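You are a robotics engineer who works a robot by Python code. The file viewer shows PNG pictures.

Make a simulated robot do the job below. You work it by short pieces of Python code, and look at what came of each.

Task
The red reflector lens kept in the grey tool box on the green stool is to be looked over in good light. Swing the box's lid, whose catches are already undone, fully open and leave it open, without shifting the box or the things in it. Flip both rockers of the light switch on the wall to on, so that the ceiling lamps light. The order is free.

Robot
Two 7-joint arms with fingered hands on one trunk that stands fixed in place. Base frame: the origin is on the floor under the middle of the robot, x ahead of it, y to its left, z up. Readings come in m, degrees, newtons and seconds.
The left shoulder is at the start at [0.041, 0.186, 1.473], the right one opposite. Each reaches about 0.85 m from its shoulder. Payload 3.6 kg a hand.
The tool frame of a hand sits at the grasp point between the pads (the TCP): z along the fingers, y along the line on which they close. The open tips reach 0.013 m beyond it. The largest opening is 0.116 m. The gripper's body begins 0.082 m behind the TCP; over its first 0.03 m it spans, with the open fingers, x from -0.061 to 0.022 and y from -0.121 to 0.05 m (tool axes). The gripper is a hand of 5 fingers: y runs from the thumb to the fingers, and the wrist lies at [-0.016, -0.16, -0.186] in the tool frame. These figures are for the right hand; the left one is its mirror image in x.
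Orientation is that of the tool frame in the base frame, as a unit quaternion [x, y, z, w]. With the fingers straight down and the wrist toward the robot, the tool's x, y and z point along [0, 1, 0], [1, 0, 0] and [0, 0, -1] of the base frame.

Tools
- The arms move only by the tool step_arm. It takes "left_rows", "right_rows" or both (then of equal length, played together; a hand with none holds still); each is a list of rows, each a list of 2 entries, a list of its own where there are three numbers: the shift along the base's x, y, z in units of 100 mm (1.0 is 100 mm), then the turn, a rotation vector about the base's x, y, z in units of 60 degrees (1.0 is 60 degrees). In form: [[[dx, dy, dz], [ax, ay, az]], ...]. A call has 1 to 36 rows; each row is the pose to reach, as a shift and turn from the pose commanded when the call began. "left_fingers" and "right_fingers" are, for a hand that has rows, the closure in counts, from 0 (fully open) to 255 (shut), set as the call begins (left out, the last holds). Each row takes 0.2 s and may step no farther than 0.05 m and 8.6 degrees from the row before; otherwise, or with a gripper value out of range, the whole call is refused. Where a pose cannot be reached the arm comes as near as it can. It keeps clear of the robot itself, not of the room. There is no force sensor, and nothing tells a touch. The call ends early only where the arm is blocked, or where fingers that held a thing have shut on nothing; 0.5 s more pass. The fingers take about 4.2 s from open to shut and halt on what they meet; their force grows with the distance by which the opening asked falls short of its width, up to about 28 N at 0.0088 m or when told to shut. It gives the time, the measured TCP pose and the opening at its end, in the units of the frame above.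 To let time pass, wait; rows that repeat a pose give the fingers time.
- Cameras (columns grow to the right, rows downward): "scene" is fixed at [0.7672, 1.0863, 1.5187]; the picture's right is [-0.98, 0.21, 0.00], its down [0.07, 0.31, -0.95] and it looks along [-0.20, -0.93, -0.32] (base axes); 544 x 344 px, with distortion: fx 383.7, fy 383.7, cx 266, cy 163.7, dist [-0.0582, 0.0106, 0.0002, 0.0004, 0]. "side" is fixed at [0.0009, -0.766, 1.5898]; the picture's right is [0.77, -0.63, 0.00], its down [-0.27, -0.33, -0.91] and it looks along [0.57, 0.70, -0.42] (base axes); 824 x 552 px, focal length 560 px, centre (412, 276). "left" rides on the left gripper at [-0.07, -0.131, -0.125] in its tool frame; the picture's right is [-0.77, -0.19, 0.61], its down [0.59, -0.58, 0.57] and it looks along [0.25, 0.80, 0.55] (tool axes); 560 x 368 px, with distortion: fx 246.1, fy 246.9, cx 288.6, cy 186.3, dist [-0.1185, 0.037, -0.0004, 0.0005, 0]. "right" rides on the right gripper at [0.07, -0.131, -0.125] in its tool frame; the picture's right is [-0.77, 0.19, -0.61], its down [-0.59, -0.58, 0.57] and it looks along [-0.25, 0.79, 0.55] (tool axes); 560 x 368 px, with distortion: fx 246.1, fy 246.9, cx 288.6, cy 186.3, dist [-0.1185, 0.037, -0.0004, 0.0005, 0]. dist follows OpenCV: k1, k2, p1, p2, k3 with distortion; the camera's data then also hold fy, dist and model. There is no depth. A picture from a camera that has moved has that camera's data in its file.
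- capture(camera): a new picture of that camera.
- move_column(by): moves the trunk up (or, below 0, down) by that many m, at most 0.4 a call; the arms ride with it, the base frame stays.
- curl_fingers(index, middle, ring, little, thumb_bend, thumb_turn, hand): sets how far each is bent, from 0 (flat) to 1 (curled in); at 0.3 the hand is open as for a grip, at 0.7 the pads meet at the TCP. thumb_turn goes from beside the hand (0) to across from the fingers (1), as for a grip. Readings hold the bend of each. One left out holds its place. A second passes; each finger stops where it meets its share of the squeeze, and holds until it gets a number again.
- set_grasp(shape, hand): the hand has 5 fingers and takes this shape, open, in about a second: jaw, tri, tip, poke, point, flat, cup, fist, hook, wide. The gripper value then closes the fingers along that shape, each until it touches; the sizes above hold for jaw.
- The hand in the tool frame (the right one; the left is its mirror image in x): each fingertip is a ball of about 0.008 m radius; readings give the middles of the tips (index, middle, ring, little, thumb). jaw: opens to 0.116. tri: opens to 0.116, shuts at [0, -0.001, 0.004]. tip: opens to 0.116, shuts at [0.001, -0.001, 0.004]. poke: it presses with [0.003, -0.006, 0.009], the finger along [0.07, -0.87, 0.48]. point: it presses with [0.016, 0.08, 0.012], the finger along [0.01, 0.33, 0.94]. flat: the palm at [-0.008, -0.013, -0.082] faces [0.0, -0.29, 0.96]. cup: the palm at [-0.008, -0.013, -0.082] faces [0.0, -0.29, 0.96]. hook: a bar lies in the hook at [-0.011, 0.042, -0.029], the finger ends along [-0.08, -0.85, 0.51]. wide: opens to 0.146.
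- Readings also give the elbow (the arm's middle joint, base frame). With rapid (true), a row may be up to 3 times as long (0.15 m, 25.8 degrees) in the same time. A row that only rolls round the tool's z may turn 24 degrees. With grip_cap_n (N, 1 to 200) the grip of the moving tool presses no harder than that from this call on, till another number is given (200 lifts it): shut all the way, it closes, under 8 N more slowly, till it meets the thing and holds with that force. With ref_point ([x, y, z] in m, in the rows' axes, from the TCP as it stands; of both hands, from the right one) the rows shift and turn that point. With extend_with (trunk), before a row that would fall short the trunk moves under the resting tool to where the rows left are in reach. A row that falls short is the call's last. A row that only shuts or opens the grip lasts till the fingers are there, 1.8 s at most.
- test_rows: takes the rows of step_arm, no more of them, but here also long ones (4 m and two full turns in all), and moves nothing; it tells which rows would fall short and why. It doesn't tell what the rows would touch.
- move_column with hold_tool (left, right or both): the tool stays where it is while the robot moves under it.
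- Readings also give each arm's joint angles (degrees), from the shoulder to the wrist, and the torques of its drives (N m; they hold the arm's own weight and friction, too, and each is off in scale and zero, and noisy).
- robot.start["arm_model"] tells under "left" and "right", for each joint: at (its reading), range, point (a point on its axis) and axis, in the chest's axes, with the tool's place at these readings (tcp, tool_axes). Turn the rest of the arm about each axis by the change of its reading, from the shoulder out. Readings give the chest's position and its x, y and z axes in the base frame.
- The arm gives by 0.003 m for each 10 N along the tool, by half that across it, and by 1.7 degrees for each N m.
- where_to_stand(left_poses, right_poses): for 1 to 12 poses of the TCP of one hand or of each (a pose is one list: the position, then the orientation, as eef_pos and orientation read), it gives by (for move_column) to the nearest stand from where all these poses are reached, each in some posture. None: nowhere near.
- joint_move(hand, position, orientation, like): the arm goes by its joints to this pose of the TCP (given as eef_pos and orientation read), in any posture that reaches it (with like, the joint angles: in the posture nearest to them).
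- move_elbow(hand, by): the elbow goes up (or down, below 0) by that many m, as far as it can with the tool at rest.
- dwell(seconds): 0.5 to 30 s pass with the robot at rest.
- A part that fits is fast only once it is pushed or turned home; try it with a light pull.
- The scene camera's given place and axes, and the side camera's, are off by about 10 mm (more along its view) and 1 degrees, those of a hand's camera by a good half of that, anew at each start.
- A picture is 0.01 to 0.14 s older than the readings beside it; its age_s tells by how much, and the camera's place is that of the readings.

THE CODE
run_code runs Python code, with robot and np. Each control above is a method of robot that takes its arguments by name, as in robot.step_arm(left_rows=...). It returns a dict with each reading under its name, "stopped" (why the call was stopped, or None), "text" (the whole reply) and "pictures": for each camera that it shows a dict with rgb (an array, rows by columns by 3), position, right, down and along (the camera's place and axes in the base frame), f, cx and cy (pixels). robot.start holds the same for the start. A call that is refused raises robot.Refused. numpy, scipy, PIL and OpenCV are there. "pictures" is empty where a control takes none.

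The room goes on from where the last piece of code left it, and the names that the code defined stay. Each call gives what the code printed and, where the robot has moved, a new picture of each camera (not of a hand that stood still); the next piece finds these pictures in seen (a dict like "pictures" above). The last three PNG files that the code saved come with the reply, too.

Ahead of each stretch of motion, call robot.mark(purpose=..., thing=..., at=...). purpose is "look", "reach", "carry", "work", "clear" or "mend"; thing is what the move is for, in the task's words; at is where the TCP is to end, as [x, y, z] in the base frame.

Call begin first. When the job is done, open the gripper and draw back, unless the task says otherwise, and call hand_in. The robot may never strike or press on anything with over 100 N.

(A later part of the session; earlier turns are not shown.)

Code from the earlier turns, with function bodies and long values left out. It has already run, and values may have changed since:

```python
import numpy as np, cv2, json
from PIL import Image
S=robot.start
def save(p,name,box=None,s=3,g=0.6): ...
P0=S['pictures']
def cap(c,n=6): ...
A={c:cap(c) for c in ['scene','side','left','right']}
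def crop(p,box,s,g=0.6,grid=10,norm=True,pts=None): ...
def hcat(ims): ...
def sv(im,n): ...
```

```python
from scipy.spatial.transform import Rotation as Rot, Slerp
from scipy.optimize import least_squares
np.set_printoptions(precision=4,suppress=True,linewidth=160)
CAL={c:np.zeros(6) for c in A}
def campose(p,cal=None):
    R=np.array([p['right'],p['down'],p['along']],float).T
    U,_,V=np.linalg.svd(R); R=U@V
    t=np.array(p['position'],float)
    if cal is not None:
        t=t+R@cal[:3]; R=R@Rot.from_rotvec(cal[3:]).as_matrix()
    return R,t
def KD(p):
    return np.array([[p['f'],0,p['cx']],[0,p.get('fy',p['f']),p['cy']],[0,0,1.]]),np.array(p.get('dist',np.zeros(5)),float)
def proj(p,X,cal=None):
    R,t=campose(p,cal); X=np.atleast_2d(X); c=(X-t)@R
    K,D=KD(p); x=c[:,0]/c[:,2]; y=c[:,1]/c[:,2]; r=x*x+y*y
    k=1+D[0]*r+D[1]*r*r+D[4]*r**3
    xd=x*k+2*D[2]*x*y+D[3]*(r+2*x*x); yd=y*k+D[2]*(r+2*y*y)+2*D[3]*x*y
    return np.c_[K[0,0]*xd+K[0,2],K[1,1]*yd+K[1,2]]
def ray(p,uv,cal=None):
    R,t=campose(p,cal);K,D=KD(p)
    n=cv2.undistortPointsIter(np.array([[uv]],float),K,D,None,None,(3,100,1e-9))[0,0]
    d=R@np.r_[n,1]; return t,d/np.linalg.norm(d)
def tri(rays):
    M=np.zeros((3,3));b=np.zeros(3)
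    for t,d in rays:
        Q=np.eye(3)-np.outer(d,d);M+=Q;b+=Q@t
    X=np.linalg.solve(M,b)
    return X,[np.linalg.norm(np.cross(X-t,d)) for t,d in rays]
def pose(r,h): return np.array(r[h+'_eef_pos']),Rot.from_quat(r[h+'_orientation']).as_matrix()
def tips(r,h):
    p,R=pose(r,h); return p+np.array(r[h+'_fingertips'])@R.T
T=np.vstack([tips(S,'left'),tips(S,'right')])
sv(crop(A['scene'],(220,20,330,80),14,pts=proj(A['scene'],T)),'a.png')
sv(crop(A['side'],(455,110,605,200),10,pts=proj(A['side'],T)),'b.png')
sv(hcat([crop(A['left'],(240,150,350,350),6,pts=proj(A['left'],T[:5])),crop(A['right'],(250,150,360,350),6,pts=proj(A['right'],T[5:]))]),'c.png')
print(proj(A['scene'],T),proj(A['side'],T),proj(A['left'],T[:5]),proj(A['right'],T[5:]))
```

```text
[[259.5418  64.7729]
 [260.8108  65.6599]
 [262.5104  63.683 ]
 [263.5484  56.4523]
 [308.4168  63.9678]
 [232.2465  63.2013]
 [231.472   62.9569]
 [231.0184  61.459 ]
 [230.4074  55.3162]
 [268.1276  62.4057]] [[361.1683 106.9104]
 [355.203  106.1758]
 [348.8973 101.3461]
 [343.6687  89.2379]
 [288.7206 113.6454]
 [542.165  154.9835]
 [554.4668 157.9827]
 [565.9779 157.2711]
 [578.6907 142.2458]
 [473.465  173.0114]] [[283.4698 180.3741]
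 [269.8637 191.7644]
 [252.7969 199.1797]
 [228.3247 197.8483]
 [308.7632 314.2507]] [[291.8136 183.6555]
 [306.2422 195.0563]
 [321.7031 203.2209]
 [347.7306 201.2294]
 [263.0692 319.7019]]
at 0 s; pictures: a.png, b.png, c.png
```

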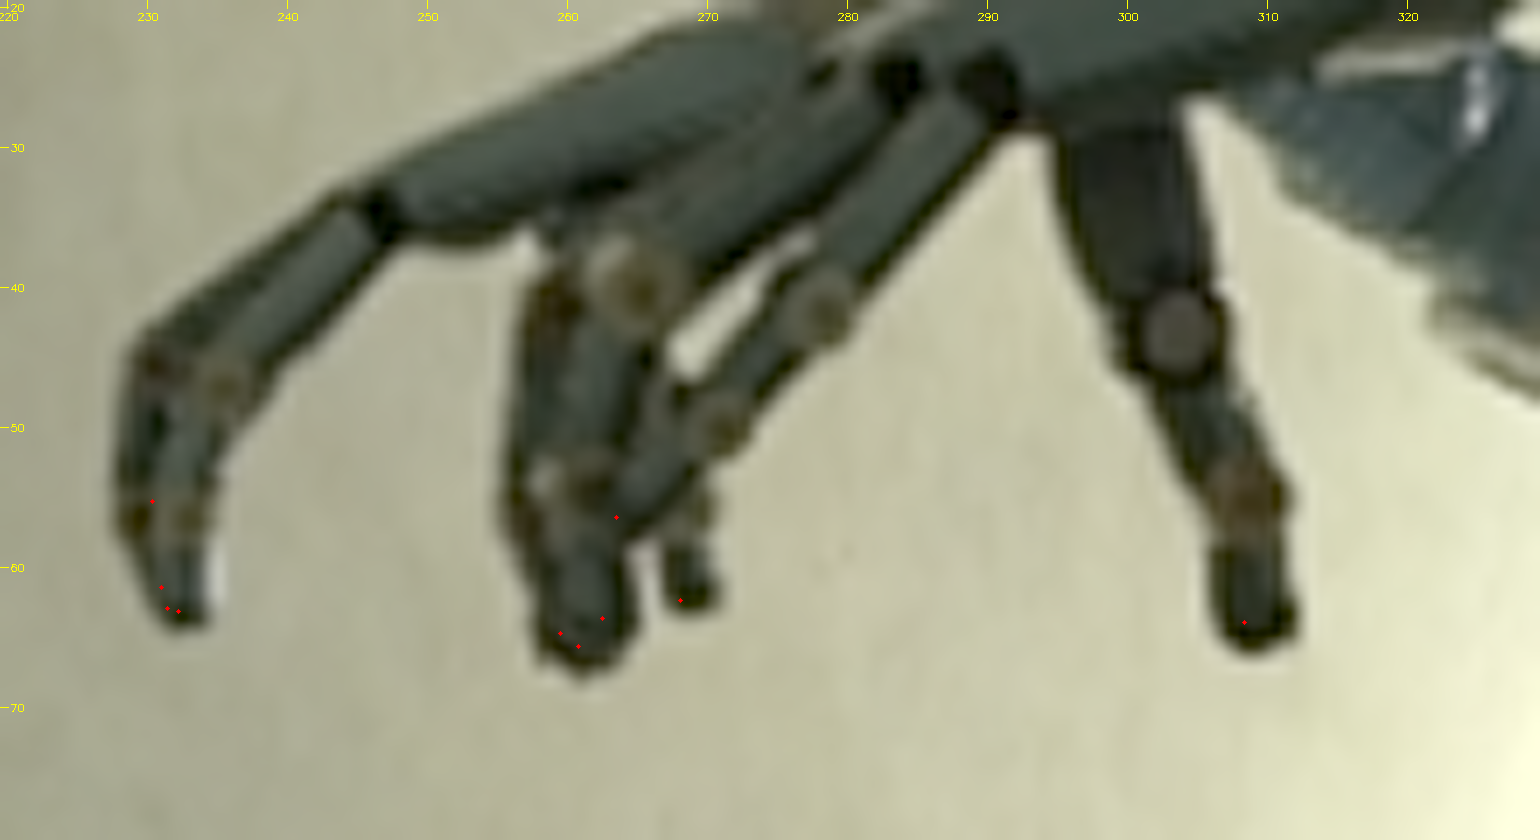

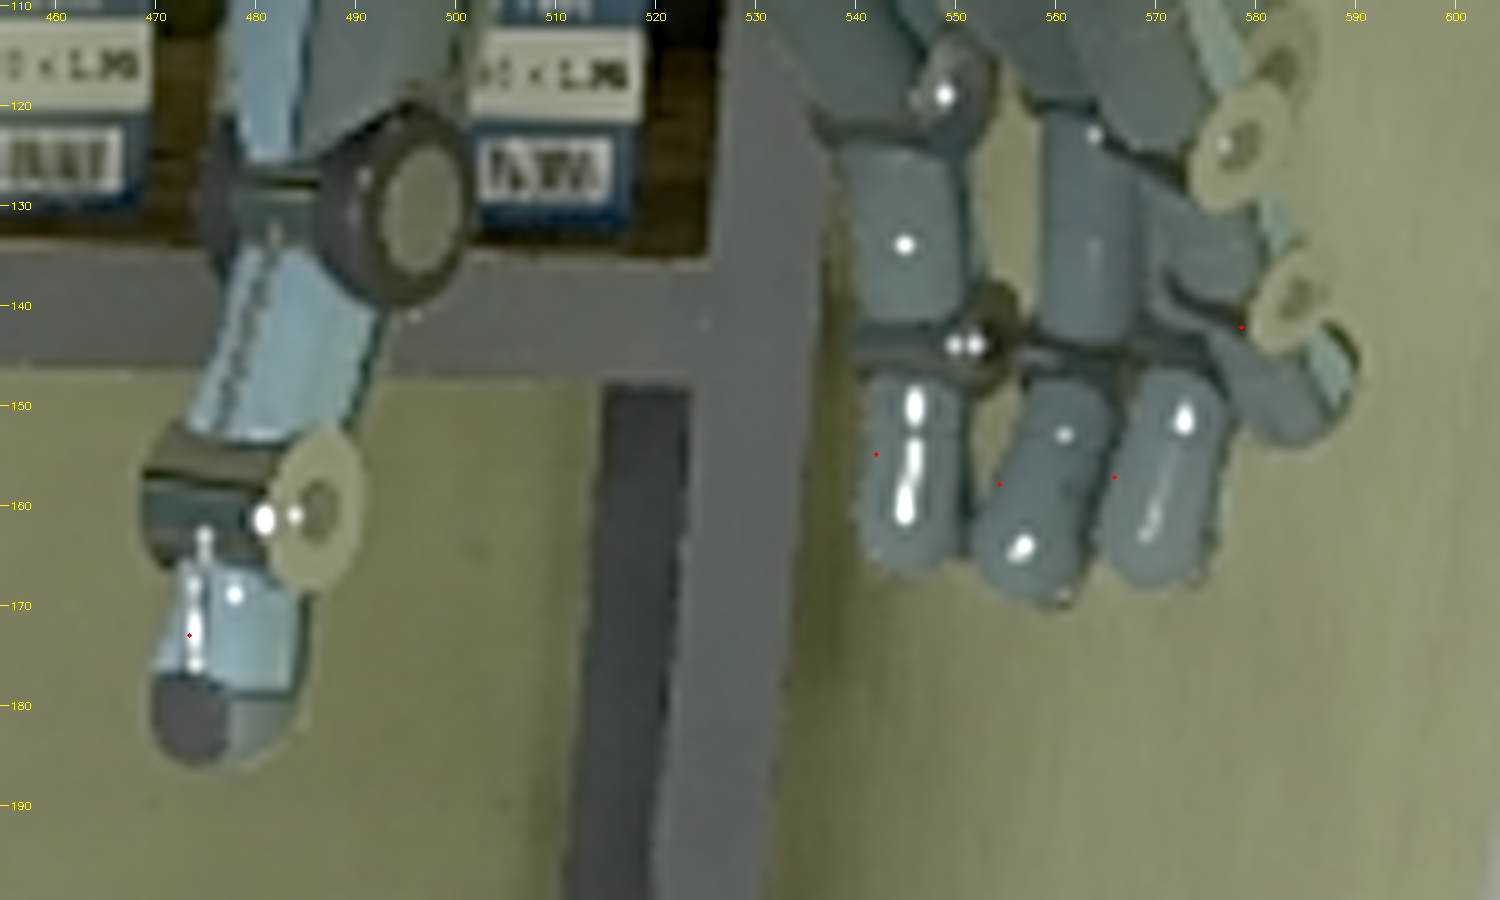

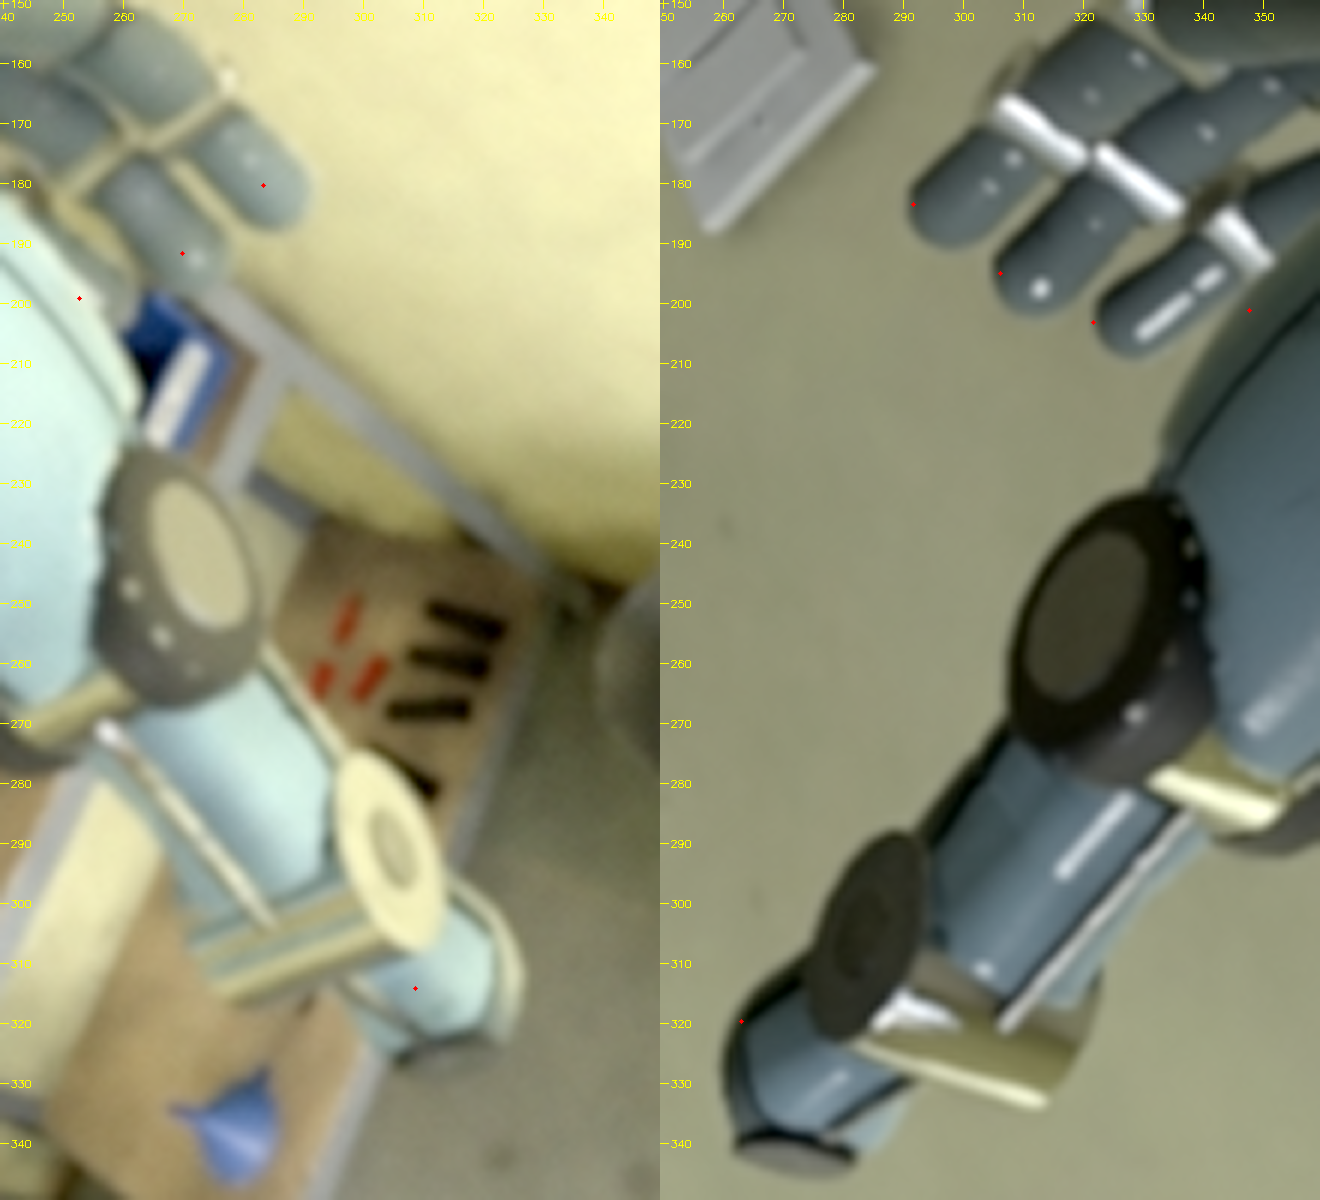

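```python
known=[] # (camname, picture, X, uv, sigma)
for c,i,uv,s in [('scene',4,(309.0,63.3),.5),('scene',9,(268.8,61.6),.5),('scene',5,(232.6,62.7),.5),('scene',1,(261.2,65.2),.7),
 ('side',5,(545.3,161.5),1),('side',6,(557.5,164.6),1),('side',7,(569.8,163),1),('side',8,(583.3,148.7),1),('side',9,(477.3,179),1.2),
 ('left',0,(284.3,181.3),1),('left',1,(270.8,192.7),1),('left',4,(312,311.5),2.5),
 ('right',5,(297.8,184),1),('right',6,(312,195.2),1),('right',7,(328.6,202.3),1),('right',9,(275,328),2.5)]:
    known.append((c,A[c],T[i],uv,s))
OBS={}
def add(name,P,**kw):
    for c,uv in kw.items(): OBS.setdefault(name,[]).append((c,P[c],uv))
add('TL',A,scene=(169.5,92.3),side=(604.8,189),left=(427.3,36.5),right=(265.3,125.3))
add('TR',A,scene=(187.3,89.3),side=(615.8,204.3),left=(480.5,14.5),right=(282.3,159.8))
add('BL',A,scene=(171.3,116.8),left=(439,73.5))
add('BR',A,scene=(188.5,112.5),side=(607.3,256),left=(487.3,59.8),right=(256,188))
add('screw',A,left=(476.4,42.2),right=(265.8,169.6),side=(609,225))
add('gapT',A,left=(454.3,36.5),right=(266.8,147),side=(606,205.8),scene=(179.9,95))
add('rBL',A,left=(444.8,67),right=(242.5,153.5),side=(593.5,231),scene=(176.6,112))
add('rBR',A,left=(475,60),right=(252.5,176),side=(599.5,242.5))
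add('rTL',A,left=(439,42),right=(261.7,137),side=(603,201),scene=(174.5,96))
add('rTR',A,left=(470,29.8),right=(272,157.5),side=(609.3,210.5))
add('FL',A,scene=(196.5,317),side=(460,442.5),left=(420,268),right=(78.5,228.8))
add('HL',A,scene=(246.3,342),side=(378.3,437.5),left=(407.5,325.5))
add('FR',A,scene=(260.5,261.5),right=(89.5,361))
add('s1',A,side=(412.5,460.5),left=(436.5,303.5),right=(30,256.5),scene=(236,316))
add('s2',A,side=(379.5,460.5),left=(434,328.5),scene=(256,323))
add('s3',A,side=(402.3,444.3),left=(417,308),right=(15,240.3),scene=(233,330))
add('s4',A,side=(390,518.5),left=(503,333),right=(10,327),scene=(272,301.5))
add('s5',A,side=(448.8,482.5),left=(461,281.5),right=(72.5,269.3))
add('s6',A,left=(545.5,320.7),right=(51,349.5),scene=(267.5,274))
add('s7',A,left=(533.5,358.5),scene=(286.3,285),side=(369.5,542.5))
add('footL',A,scene=(241,308),side=(414.5,474),left=(455,308.5))
add('footR',A,scene=(265.5,284),side=(407,531),left=(515.5,323.3))
add('bendL',A,scene=(242.6,299),side=(413.6,468.8),left=(452,304.3),right=(34.5,271))
add('bendR',A,scene=(263.8,279.8),side=(406.5,521),left=(510,319.8),right=(33.5,325))
add('catchLtipL',A,side=(484.5,493.5),right=(99.2,256))
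add('catchLtipR',A,side=(484.5,503),right=(100,265))
def bundle(verbose=True):
    cams=list(CAL); names=list(OBS)
    x0=np.r_[np.concatenate([CAL[c] for c in cams]),np.concatenate([tri([ray(p,uv,CAL[c]) for c,p,uv in OBS[n]])[0] for n in names])]
    sig={'scene':[.007,.007,.015,.012,.012,.012],'side':[.007,.007,.015,.012,.012,.012],'left':[.004]*3+[.007]*3,'right':[.004]*3+[.007]*3}
    def f(x):
        cal={c:x[6*i:6*i+6] for i,c in enumerate(cams)}
        r=[cal[c]/np.array(sig[c]) for c in cams]
        for c,p,X,uv,s in known: r.append((proj(p,X,cal[c])[0]-uv)/s)
        for j,n in enumerate(names):
            X=x[24+3*j:27+3*j]
            for c,p,uv in OBS[n]: r.append((proj(p,X,cal[c])[0]-uv)/0.6)
        return np.concatenate(r)
    o=least_squares(f,x0,loss='soft_l1',f_scale=2,x_scale=0.01)
    for i,c in enumerate(cams): CAL[c]=o.x[6*i:6*i+6]
    C=np.sqrt(np.diag(np.linalg.inv(o.jac.T@o.jac)))
    PT={n:o.x[24+3*j:27+3*j] for j,n in enumerate(names)}
    if verbose:
        print(CAL)
        for j,n in enumerate(names): print(n,PT[n],C[24+3*j:27+3*j],[round(float(np.linalg.norm(proj(p,PT[n],CAL[c])[0]-uv)),1) for c,p,uv in OBS[n]])
        print([round(float(np.linalg.norm(proj(p,X,CAL[c])[0]-uv)),1) for c,p,X,uv,s in known])
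    return PT
PT=bundle()
```

```text
{'scene': array([-0.0022, -0.0013, -0.0072, -0.004 , -0.0014,  0.0062]), 'side': array([ 0.0025, -0.0043,  0.0019,  0.0047, -0.009 , -0.0034]), 'left': array([-0.0011, -0.0011, -0.0037, -0.0016,  0.001 ,  0.0061]), 'right': array([-0.0067, -0.0001,  0.0072, -0.0007,  0.0055,  0.002 ])}
TL [ 0.8148 -0.2627  1.3346] [0.0019 0.0012 0.0014] [0.2, 0.3, 0.1, 0.3]
TR [ 0.7555 -0.3209  1.3348] [0.0016 0.0011 0.0012] [0.4, 0.4, 0.6, 0.5]
BL [ 0.8162 -0.2614  1.2496] [0.0026 0.0021 0.0022] [0.0, 0.0]
BR [ 0.7565 -0.3203  1.2491] [0.0018 0.0013 0.0015] [0.4, 0.1, 0.4, 0.4]
screw [ 0.7624 -0.311   1.2939] [0.0019 0.0012 0.0017] [1.0, 0.8, 1.8]
gapT [ 0.782  -0.2888  1.3188] [0.0017 0.0012 0.0013] [0.4, 0.4, 0.2, 0.3]
rBL [ 0.7964 -0.264   1.266 ] [0.0019 0.0013 0.0016] [1.1, 1.0, 0.3, 0.3]
rBR [ 0.7606 -0.3005  1.2641] [0.0018 0.0012 0.0015] [0.3, 0.4, 0.4]
rTL [ 0.8    -0.2711  1.3188] [0.0018 0.0012 0.0014] [0.3, 0.1, 0.1, 0.3]
rTR [ 0.7651 -0.3062  1.319 ] [0.0018 0.0011 0.0013] [0.2, 0.3, 0.2]
FL [0.7866 0.019  0.6217] [0.0037 0.0027 0.0052] [1.0, 0.1, 0.5, 0.8]
HL [0.6383 0.1647 0.6198] [0.0035 0.0028 0.0053] [0.2, 0.1, 0.1]
FR [ 0.5043 -0.2627  0.6197] [0.0032 0.0031 0.0059] [0.3, 0.1]
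s1 [0.6533 0.0444 0.6228] [0.0034 0.0026 0.0052] [0.2, 0.7, 0.4, 0.3]
s2 [0.5926 0.0935 0.623 ] [0.0034 0.0027 0.0052] [0.4, 0.3, 0.2]
s3 [0.6716 0.1064 0.6207] [0.0035 0.0027 0.0052] [0.4, 0.4, 0.3, 0.2]
s4 [ 0.5089 -0.06    0.6197] [0.0032 0.0028 0.0061] [1.1, 1.5, 0.3, 10.0]
s5 [ 0.675  -0.0631  0.6232] [0.0036 0.0028 0.0057] [0.3, 0.5, 0.2]
s6 [ 0.4969 -0.1679  0.6211] [0.0031 0.0026 0.0057] [0.3, 0.2, 0.1]
s7 [ 0.4419 -0.0804  0.6211] [0.0031 0.0025 0.0051] [0.4, 0.6, 0.4]
footL [0.6269 0.0055 0.622 ] [0.0036 0.0031 0.0053] [0.9, 1.3, 4.1]
footR [ 0.5169 -0.107   0.6219] [0.0031 0.0026 0.005 ] [0.3, 0.4, 0.5]
bendL [ 0.6214 -0.0002  0.6501] [0.0032 0.0026 0.005 ] [0.6, 0.3, 1.1, 0.4]
bendR [ 0.5231 -0.0998  0.6424] [0.003  0.0025 0.005 ] [1.1, 0.8, 0.4, 0.4]
catchLtipL [ 0.7833 -0.0767  0.5295] [0.0052 0.004  0.0077] [0.0, 0.0]
catchLtipR [ 0.7568 -0.1016  0.5362] [0.0049 0.0039 0.0075] [0.2, 0.3]
[0.1, 0.2, 0.3, 0.4, 1.0, 1.2, 0.5, 0.5, 0.5, 0.2, 0.3, 1.6, 0.6, 0.2, 1.4, 2.8]
at 0 s; pictures: none, as the robot has not moved
```

```python
OBS['s4']=OBS['s4'][:3]; OBS['footL']=OBS['footL'][:2]
PT=bundle(False)
ang=np.radians(44.9)
U=np.array([np.cos(ang),np.sin(ang),0]); N=np.array([np.sin(ang),-np.cos(ang),0]); Z=np.array([0,0,1.])
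W=np.c_[N,U,Z]   # wall frame -> base
def w(X): return np.array(X)@W
def b(x): return np.array(x)@W.T
for n in PT: print(n,w(PT[n]))
def onplane(c,p,uv,nrm,d):
    t,r=ray(p,uv,CAL[c]); return t+r*(d-t@nrm)/(r@nrm)
print('HR',w(onplane('scene',A['scene'],(304.3,277.3),Z,0.621)))
for uv in [(303.7,289.5),(257,343),(280,316.3),(302.5,314)]: print('rim back',w(onplane('scene',A['scene'],uv,N,0.335)))
for uv in [(197.5,330),(220,343)]: print('rim left',w(onplane('scene',A['scene'],uv,U,0.569)))
def mkrows(p0,R0,poses):
    return [[list(map(float,(p-p0)*10)),list(map(float,Rot.from_matrix(R@R0.T).as_rotvec()/np.radians(60)))] for p,R in poses]
def ease(n): 
    s=np.arange(1,n+1)/n; return s*s*(3-2*s)
def line(p0,R0,p1,R1,n=None,v=0.03,a=5.5):
    rv=Rot.from_matrix(R1@R0.T).as_rotvec()
    if n is None: n=int(max(2,np.ceil(np.linalg.norm(p1-p0)/v),np.ceil(np.degrees(np.linalg.norm(rv))/a)))
    return [(p0+(p1-p0)*s,Rot.from_rotvec(rv*s).as_matrix()@R0) for s in ease(n)]
Rdown=np.array([[0,1,0],[1,0,0],[0,0,-1.]]).T
def Rpy(pitch,yaw): return Rot.from_euler('z',yaw,degrees=True).as_matrix()@Rot.from_euler('y',-pitch,degrees=True).as_matrix()@Rdown
tipP=np.array([0.016,0.08,0.012]); fP=np.array([0.01,0.33,0.94])
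p0,R0=pose(S,'right')
for pitch,yaw in [(55,-35),(55,-45),(45,-35),(60,-25),(70,-35)]:
    R1=Rpy(pitch,yaw); p1=b([0.72,0.338,1.274])-R1@tipP
    r=robot.test_rows(right_rows=mkrows(p0,R0,line(p0,R0,p1,R1)))
    print(pitch,yaw,w(R1@fP),p1,r['text'])
```

```text
TL [0.7615 0.3921 1.3344]
TR [0.7608 0.309  1.3347]
BL [0.7616 0.3941 1.2493]
BR [0.761  0.3101 1.2489]
screw [0.7586 0.3209 1.2938]
gapT [0.7567 0.3504 1.3187]
rBL [0.7494 0.3781 1.2658]
rBR [0.7499 0.3269 1.264 ]
rTL [0.757  0.3757 1.3186]
rTR [0.7572 0.3261 1.3189]
FL [0.5422 0.5715 0.6204]
HL [0.3341 0.5695 0.6185]
FR [0.5427 0.1719 0.6175]
s1 [0.43   0.4948 0.6216]
s2 [0.3522 0.4867 0.6218]
s3 [0.399  0.5517 0.6194]
s4 [0.4031 0.3152 0.6269]
s5 [0.5215 0.4335 0.6234]
s6 [0.4703 0.2335 0.619 ]
s7 [0.3689 0.2566 0.6207]
footL [0.4396 0.4532 0.6207]
footR [0.4408 0.291  0.6212]
bendL [0.439  0.4407 0.649 ]
bendR [0.4403 0.3003 0.6419]
catchLtipL [0.6077 0.5007 0.5296]
catchLtipR [0.6066 0.4643 0.5363]
HR [0.3351 0.1773 0.621 ]
rim back [0.335  0.1791 0.5648]
rim back [0.335  0.509  0.5639]
rim back [0.335  0.3618 0.5662]
rim back [0.335  0.1824 0.447 ]
rim left [0.5416 0.569  0.5618]
rim left [0.4425 0.569  0.5565]
55 -35 [ 0.9427  0.1781 -0.2688] [ 0.6928 -0.2526  1.2154] right hand would fall short: row 6, 7, 8, 9, 10, 11, 12 (row 6: joint 5 at its end (1 is at the shoulder); short by 0.019 m and 4.0 degrees; another posture of the arm reaches the last pose; with extend_with the robot looks for a place from which the rows are in reach)
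right fingertips at the last pose, as now bent (base frame): [[0.733, -0.268, 1.268], [0.722, -0.284, 1.268], [0.708, -0.296, 1.271], [0.686, -0.3, 1.282], [0.664, -0.231, 1.159]]
55 -45 [ 0.9593  0.0117 -0.2688] [ 0.6969 -0.2433  1.2154] every row is in reach
right fingertips at the last pose, as now bent (base frame): [[0.733, -0.265, 1.268], [0.72, -0.279, 1.268], [0.704, -0.289, 1.271], [0.681, -0.288, 1.282], [0.672, -0.217, 1.159]]
45 -35 [ 0.8824  0.1673 -0.4313] [ 0.6852 -0.2472  1.2259] every row is in reach
right fingertips at the last pose, as now bent (base frame): [[0.732, -0.267, 1.27], [0.721, -0.283, 1.27], [0.708, -0.296, 1.274], [0.687, -0.301, 1.288], [0.649, -0.221, 1.177]]
60 -25 [ 0.916   0.3459 -0.1842] [ 0.6952 -0.2646  1.2107] right hand would fall short: row 6, 7, 8, 9, 10, 11, 12 (row 6: joint 5 at its end (1 is at the shoulder); short by 0.024 m and 5.0 degrees; another posture of the arm reaches the last pose; with extend_with the robot looks for a place from which the rows are in reach)
right fingertips at the last pose, as now bent (base frame): [[0.733, -0.271, 1.267], [0.725, -0.288, 1.267], [0.714, -0.303, 1.269], [0.691, -0.31, 1.279], [0.668, -0.251, 1.152]]
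70 -35 [ 0.979   0.1845 -0.0114] [ 0.7068 -0.2624  1.2029] right hand would fall short: row 7, 8, 9, 10, 11, 12, 13, 14, 15 (row 7: joint 5 at its end (1 is at the shoulder); short by 0.026 m and 7.0 degrees; another posture of the arm reaches the last pose; with extend_with the robot looks for a place from which the rows are in reach)
right fingertips at the last pose, as now bent (base frame): [[0.735, -0.269, 1.264], [0.724, -0.285, 1.264], [0.71, -0.297, 1.266], [0.685, -0.299, 1.273], [0.691, -0.25, 1.14]]
at 0 s; pictures: scene, side
```

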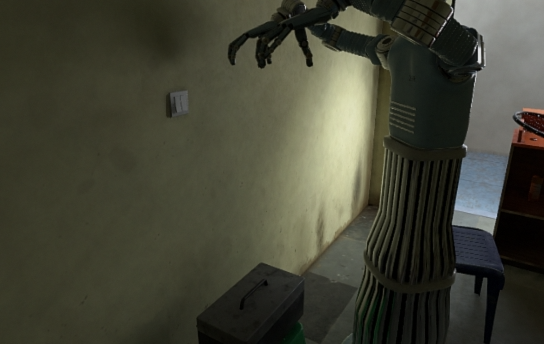

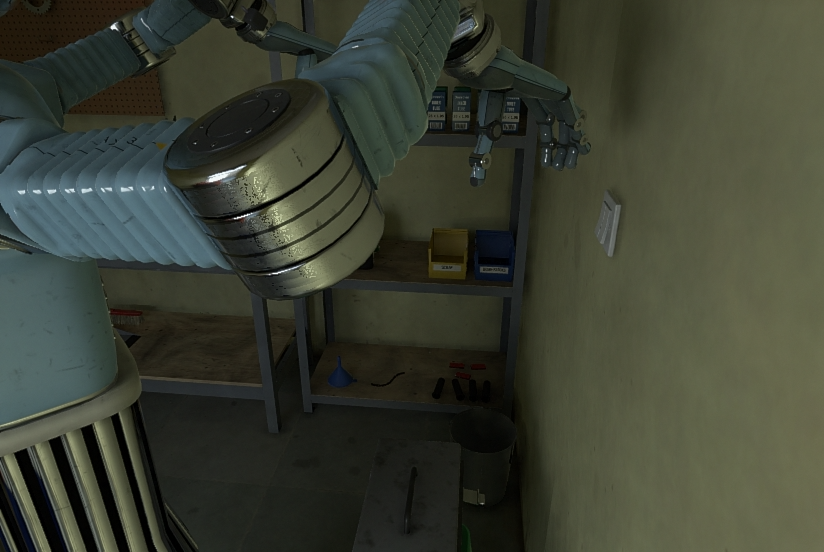

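```python
AM=S['arm_model']
def fk(h,q,chest=None):
    m=AM[h]; R=np.eye(3); t=np.zeros(3); pts=[]
    for i in range(7):
        pt=np.array(m['point'][i]); ax=np.array(m['axis'][i]); ax/=np.linalg.norm(ax)
        pts.append(R@pt+t)
        Ri=Rot.from_rotvec(ax*np.radians(q[i]-m['at'][i])).as_matrix()
        t=t+R@(pt-Ri@pt); R=R@Ri
    p=R@np.array(m['tcp'])+t; Rt=R@np.array(m['tool_axes']).T; pts=np.array(pts)
    if chest is not None:
        cp,cR=chest; return cp+cR@p,cR@Rt,cp+pts@cR.T
    return p,Rt,pts
def chest(r): return np.array(r['chest position']),np.array(r['chest axes']).T
def ik(h,p,R,q0,ch,wq=0.0002):
    lo,hi=np.array(AM[h]['range']).T
    def f(q):
        a,B,_=fk(h,q,ch); return np.r_[(a-p)*10,Rot.from_matrix(B@R.T).as_rotvec()*2,(q-q0)*wq]
    o=least_squares(f,np.clip(q0,lo+.1,hi-.1),bounds=(lo,hi)); return o.x,np.linalg.norm(o.fun[:6])
q=np.array(S['right_joint angles'])
R1=Rpy(52,-45); p1=b([0.72,0.338,1.274])-R1@tipP
for p,R in line(p0,R0,p1,R1):
    q,e=ik('right',p,R,q,chest(S)); print(q.round(0),round(e,3),fk('right',q,chest(S))[2][3],w(p+R@tipP))
HINGE=np.array([0.333,0.371,0.564])
def Ru(deg): # opening rotation: N -> Z
    return Rot.from_rotvec(np.cross(N,Z)*np.radians(deg)).as_matrix()
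def lidpt(x,a): return b(HINGE)+Ru(a)@(b(x)-b(HINGE))
def PQ(p,R): return list(map(float,np.r_[p,Rot.from_matrix(R).as_quat()]))
for h in ['right','left']:
  for yaw in [-45,135]:
    for k in [1,0.6]:
        ps=[PQ(lidpt([0.44,0.371,0.642],a),Ru(a*k)@Rpy(0,yaw)) for a in (0,30,60,90,110)]
        r=robot.where_to_stand(**{h+'_poses':ps}); print(h,yaw,k,r['text'])
```

```text
[  52.   90.  -25.  112. -106.   71. -140.] 0.0 [ 0.1355 -0.4844  1.506 ] [0.6435 0.2116 1.4137]
[  51.   89.  -26.  115. -112.   71. -135.] 0.0 [ 0.1403 -0.4838  1.499 ] [0.6492 0.2186 1.4069]
[  50.   86.  -28.  118. -122.   71. -128.] 0.0 [ 0.1507 -0.4813  1.4851] [0.6576 0.229  1.3967]
[  49.   81.  -31.  120. -136.   74. -121.] 0.0 [ 0.1678 -0.475   1.4629] [0.6676 0.2418 1.3839]
[  48.   74.  -35.  121. -151.   79. -114.] 0.0 [ 0.1896 -0.4626  1.4334] [0.6781 0.2559 1.3694]
[  57.   72.  -55.  120. -164.   81.  -99.] 0.0 [ 0.2139 -0.4488  1.4461] [0.6883 0.2706 1.3539]
[ 100.   65. -117.  115. -164.   81.  -60.] 0.001 [ 0.2705 -0.38    1.5654] [0.6975 0.2851 1.338 ]
[  99.   53. -123.  106. -164.   89.  -50.] 0.0 [ 0.3089 -0.3325  1.5476] [0.7051 0.2988 1.3223]
[  94.   44. -122.   96. -164.   95.  -47.] 0.0 [ 0.3325 -0.2971  1.5108] [0.711  0.3113 1.3075]
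[  89.   36. -122.   84. -164.   98.  -45.] 0.0 [ 0.3449 -0.2657  1.4731] [0.7152 0.322  1.2943]
[  85.   29. -121.   73. -164.   99.  -44.] 0.0 [ 0.3491 -0.2387  1.4402] [0.718  0.3305 1.2837]
[  82.   24. -121.   64. -164.   99.  -44.] 0.0 [ 0.3485 -0.2188  1.4163] [0.7195 0.336  1.2766]
[  81.   22. -121.   60. -164.   98.  -44.] 0.0 [ 0.3474 -0.211   1.4071] [0.72  0.338 1.274]
right -45 1 by: None
right -45 0.6 by: None
right 135 1 by: None
right 135 0.6 by: None
left -45 1 by: -0.5
left -45 0.6 by: -0.5
left 135 1 by: None
left 135 0.6 by: None
at 0 s; pictures: scene, side
```

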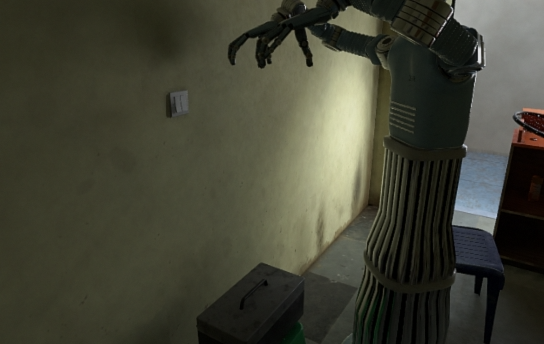

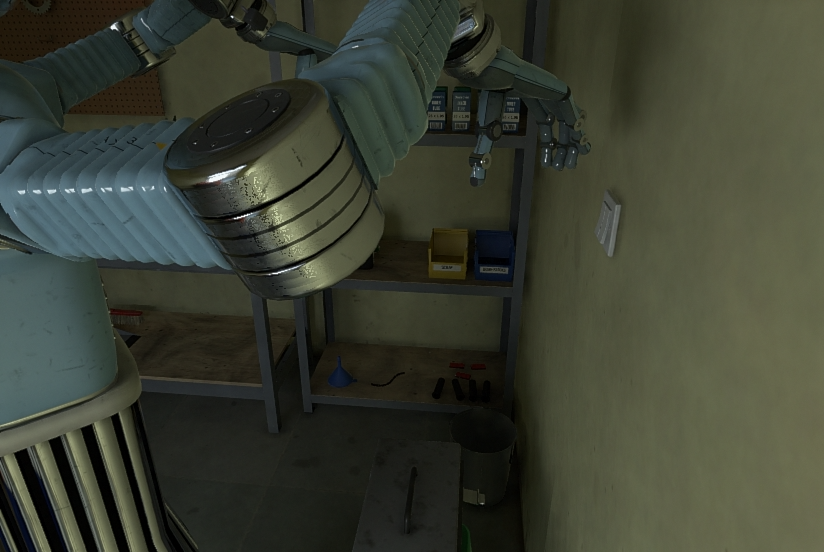

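```python
R1=Rpy(52,-33); p1=b([0.72,0.338,1.274])-R1@tipP
robot.mark(purpose='reach',thing='light switch',at=list(map(float,p1)))
r=robot.move_column(by=-0.2); print(r['stopped'])
r=robot.set_grasp(shape='point',hand='right'); print(r['text'])
p0,R0=pose(r,'right'); q=np.array(r['right_joint angles'])
for p,R in line(p0,R0,p1,R1):
    q,e=ik('right',p,R,q,chest(r)); print(q.round(0),round(e,3),fk('right',q,chest(r))[2][3],w(p+R@tipP))
print(robot.test_rows(right_rows=mkrows(p0,R0,line(p0,R0,p1,R1)))['text'])
```

```text
None
t: 4.6
left_eef_pos: [0.4954, 0.0669, 1.2494]
left_orientation: [0.707, 0.707, 0.001, -0.001]
left_finger_gap: 0.1162
left_shape: jaw
left_bend: [0.3, 0.3, 0.3, 0.3, 0.3, 0.98]
left_fingertips: [[-0.009, 0.066, 0.0045], [0.0099, 0.0664, 0.0055], [0.028, 0.0656, -0.0007], [0.044, 0.0662, -0.0195], [0.0003, -0.0671, 0.0036]]
left_joint angles: [84.1, 50.3, -36.9, 122.4, 59.0, -111.2, 72.3]
left_joint torques: [13.09, 5.5, 8.32, -0.04, -1.36, 0.49, -0.18]
left_elbow: [0.3273, 0.3364, 1.2931]
right_eef_pos: [0.5216, -0.3222, 1.2293]
right_orientation: [0.707, 0.707, 0.0, -0.001]
right_finger_gap: 0.0
right_shape: point
right_bend: [0.19, 0.96, 0.98, 0.96, 0.6, 0.85]
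right_fingertips: [[0.0142, 0.0856, -0.0029], [-0.0095, -0.0272, -0.0468], [-0.0257, -0.0318, -0.0565], [-0.0381, -0.0316, -0.0588], [0.0206, 0.0411, -0.0379]]
right_joint angles: [51.2, 94.3, -21.3, 113.7, -101.4, 70.5, -140.6]
right_joint torques: [12.07, 13.26, 4.83, -1.28, -0.84, -1.06, -0.02]
right_elbow: [0.1342, -0.487, 1.3169]
trunk travel left (down, up): [-0.445, 0.317]
chest position: [0.0161, 0.001, 1.2531]
chest axes: [[0.9986, 0.0, -0.053], [0.0, 1.0, 0.0002], [0.053, -0.0002, 0.9986]]
[  51.   94.  -22.  114. -103.   70. -139.] 0.0 [ 0.1355 -0.4859  1.3143] [0.6438 0.2129 1.2183]
[  51.   93.  -22.  116. -109.   70. -135.] 0.0 [ 0.1416 -0.4851  1.3091] [0.6499 0.2209 1.2214]
[  52.   90.  -24.  118. -118.   71. -129.] 0.0 [ 0.1531 -0.4829  1.2993] [0.6588 0.2327 1.2262]
[  53.   86.  -26.  121. -129.   74. -123.] 0.0 [ 0.1708 -0.4779  1.2842] [0.6692 0.2469 1.2323]
[  54.   80.  -29.  122. -142.   77. -117.] 0.0 [ 0.1934 -0.4687  1.2649] [0.6801 0.2625 1.2394]
[  55.   74.  -34.  122. -156.   82. -113.] 0.0 [ 0.218  -0.4545  1.2437] [0.6905 0.2784 1.2469]
[  78.   78.  -68.  121. -164.   81.  -92.] 0.001 [ 0.2336 -0.4415  1.3082] [0.6997 0.2938 1.2543]
[ 116.   68. -121.  116. -164.   81.  -61.] 0.001 [ 0.2621 -0.3758  1.4134] [0.7072 0.3078 1.2609]
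[ 118.   59. -128.  111. -164.   87.  -52.] 0.0 [ 0.2896 -0.3364  1.4189] [0.7129 0.32   1.2664]
[ 116.   53. -128.  106. -164.   91.  -49.] 0.0 [ 0.3091 -0.3123  1.4092] [0.7169 0.3295 1.2705]
[ 114.   50. -128.  102. -164.   94.  -47.] 0.0 [ 0.3206 -0.2976  1.3997] [0.7192 0.3357 1.2731]
[ 113.   49. -128.  101. -164.   94.  -47.] 0.0 [ 0.3245 -0.2924  1.3959] [0.72  0.338 1.274]
every row is in reach
right fingertips at the last pose, as now bent (base frame): [[0.74, -0.268, 1.287], [0.639, -0.232, 1.226], [0.622, -0.24, 1.228], [0.613, -0.248, 1.23], [0.696, -0.233, 1.274]]
at 5 s; pictures: scene, right, left, side
```

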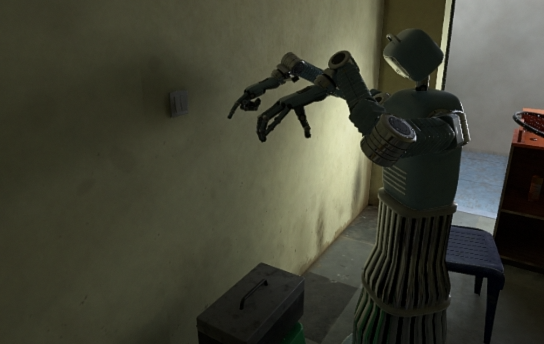

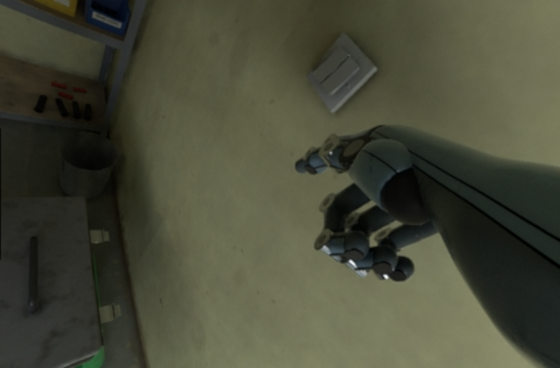

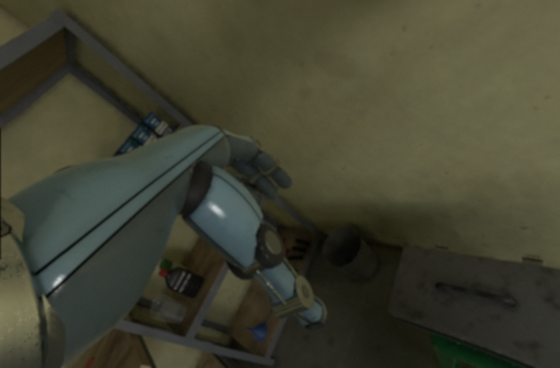

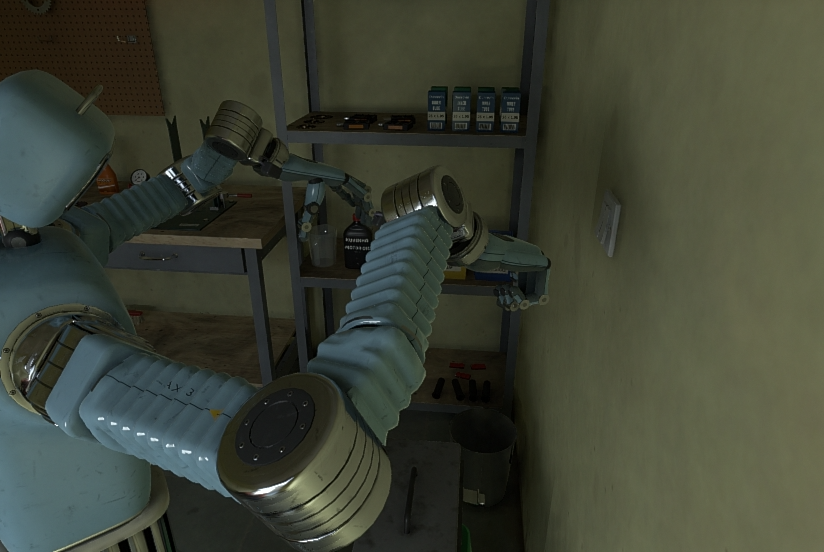

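```python
r=robot.capture(camera='side'); print({k:v for k,v in r.items() if k.startswith('right') or k=='t'})
B={c:cap(c) for c in ['scene','side','left','right']}; rB=r
p0,R0=pose(r,'right')
for pitch,yaw,roll in [(42,-40,0),(45,-45,0),(50,-45,0),(50,-45,-20),(50,-45,-40),(55,-45,-40),(50,-35,20),(50,-35,40),(50,-45,30)]:
    R1=Rpy(pitch,yaw); R1=R1@Rot.from_rotvec(fP*np.radians(roll)).as_matrix(); p1=b([0.72,0.338,1.274])-R1@tipP
    q=np.array(r['right_joint angles'])
    for p,R in line(p0,R0,p1,R1): q,e=ik('right',p,R,q,chest(r))
    pts=fk('right',q,chest(r))[2]
    print(pitch,yaw,roll,q.round(0),round(e,3),pts[3],pts[5])
sv(crop(B['side'],(470,180,640,330),7,pts=proj(B['side'],tips(r,'right'),CAL['side'])),'a.png')
sv(crop(B['right'],(270,20,430,190),7,pts=proj(B['right'],np.vstack([tips(r,'right')]+[PT[k] for k in list(PT)[:10]]),CAL['right'])),'b.png')
sv(crop(B['right'],(0,190,130,368),6,pts=proj(B['right'],np.vstack([PT[k] for k in list(PT)[10:]]),CAL['right'])),'c.png')
```

```text
{}
Traceback (most recent call last):
  File "code9", line 4, in <module>
    p0,R0=pose(r,'right')
          ~~~~^^^^^^^^^^^
  File "code4", line 31, in pose
    def pose(r,h): return np.array(r[h+'_eef_pos']),Rot.from_quat(r[h+'_orientation']).as_matrix()
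                                   ~^^^^^^^^^^^^^^
KeyError: 'right_eef_pos'
at 5 s; pictures: none, as the robot has not moved
```

```python
r={'right_eef_pos':[0.5216,-0.3222,1.2293],'right_orientation':[0.707,0.707,0,-0.001],'right_joint angles':[51.2,94.3,-21.3,113.7,-101.4,70.5,-140.6],
'right_fingertips':[[0.0142,0.0856,-0.0029],[-0.0095,-0.0272,-0.0468],[-0.0257,-0.0318,-0.0565],[-0.0381,-0.0316,-0.0588],[0.0206,0.0411,-0.0379]],
'left_eef_pos':[0.4954,0.0669,1.2494],'left_orientation':[0.707,0.707,0.001,-0.001],'left_joint angles':[84.1,50.3,-36.9,122.4,59.0,-111.2,72.3],
'chest position':[0.0161,0.001,1.2531],'chest axes':[[0.9986,0.0,-0.053],[0.0,1.0,0.0002],[0.053,-0.0002,0.9986]]}
rB=r
p0,R0=pose(r,'right')
for pitch,yaw,roll in [(42,-40,0),(45,-45,0),(50,-45,0),(50,-45,-20),(50,-45,-40),(55,-45,-40),(50,-35,20),(50,-35,40),(50,-45,30)]:
    R1=Rpy(pitch,yaw); R1=R1@Rot.from_rotvec(fP*np.radians(roll)).as_matrix(); p1=b([0.72,0.338,1.274])-R1@tipP
    q=np.array(r['right_joint angles'])
    for p,R in line(p0,R0,p1,R1): q,e=ik('right',p,R,q,chest(r))
    pts=fk('right',q,chest(r))[2]
    print(pitch,yaw,roll,q.round(0),round(e,3),pts[3],pts[5])
sv(crop(B['side'],(470,180,640,330),7,pts=proj(B['side'],tips(r,'right'),CAL['side'])),'a.png')
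sv(crop(B['right'],(270,20,430,190),7,pts=proj(B['right'],np.vstack([tips(r,'right')]+[PT[k] for k in list(PT)[:10]]),CAL['right'])),'b.png')
sv(crop(B['right'],(0,190,130,368),6,pts=proj(B['right'],np.vstack([PT[k] for k in list(PT)[10:]]),CAL['right'])),'c.png')
```

```text
42 -40 0 [  99.   53.  -95.   97. -164.  100.  -72.] 0.0 [ 0.329  -0.3236  1.3418] [ 0.4886 -0.0961  1.2608]
45 -45 0 [  99.   47.  -98.   91. -164.  105.  -70.] 0.0 [ 0.3427 -0.2963  1.3355] [ 0.5056 -0.075   1.2446]
50 -45 0 [ 102.   45. -107.   89. -164.  105.  -64.] 0.0 [ 0.3462 -0.2826  1.3422] [ 0.5083 -0.0777  1.2177]
50 -45 -20 [ 109.   53. -116.  101. -164.   96.  -76.] 0.0 [ 0.3199 -0.3145  1.3833] [ 0.476  -0.1204  1.2359]
50 -45 -40 [ 117.   61. -122.  108. -164.   83.  -93.] 0.0 [ 0.2859 -0.343   1.4177] [ 0.455  -0.1603  1.27  ]
55 -45 -40 [ 123.   53. -137.  107. -164.   85.  -81.] 0.0 [ 0.2955 -0.3038  1.4394] [ 0.456  -0.1613  1.2451]
50 -35 20 [ 100.   44. -105.   89. -164.  104.  -46.] 0.0 [ 0.3474 -0.2831  1.3364] [ 0.5101 -0.0754  1.2175]
50 -35 40 [  96.   36.  -93.   75. -164.  108.  -38.] 0.0 [ 0.362  -0.2476  1.3055] [ 0.5457 -0.0353  1.2353]
50 -45 30 [  96.   30.  -95.   64. -164.  109.  -47.] 0.0 [ 0.3678 -0.2153  1.2948] [ 0.5688 -0.0193  1.2242]
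at 5 s; pictures: a.png, b.png, c.png
```

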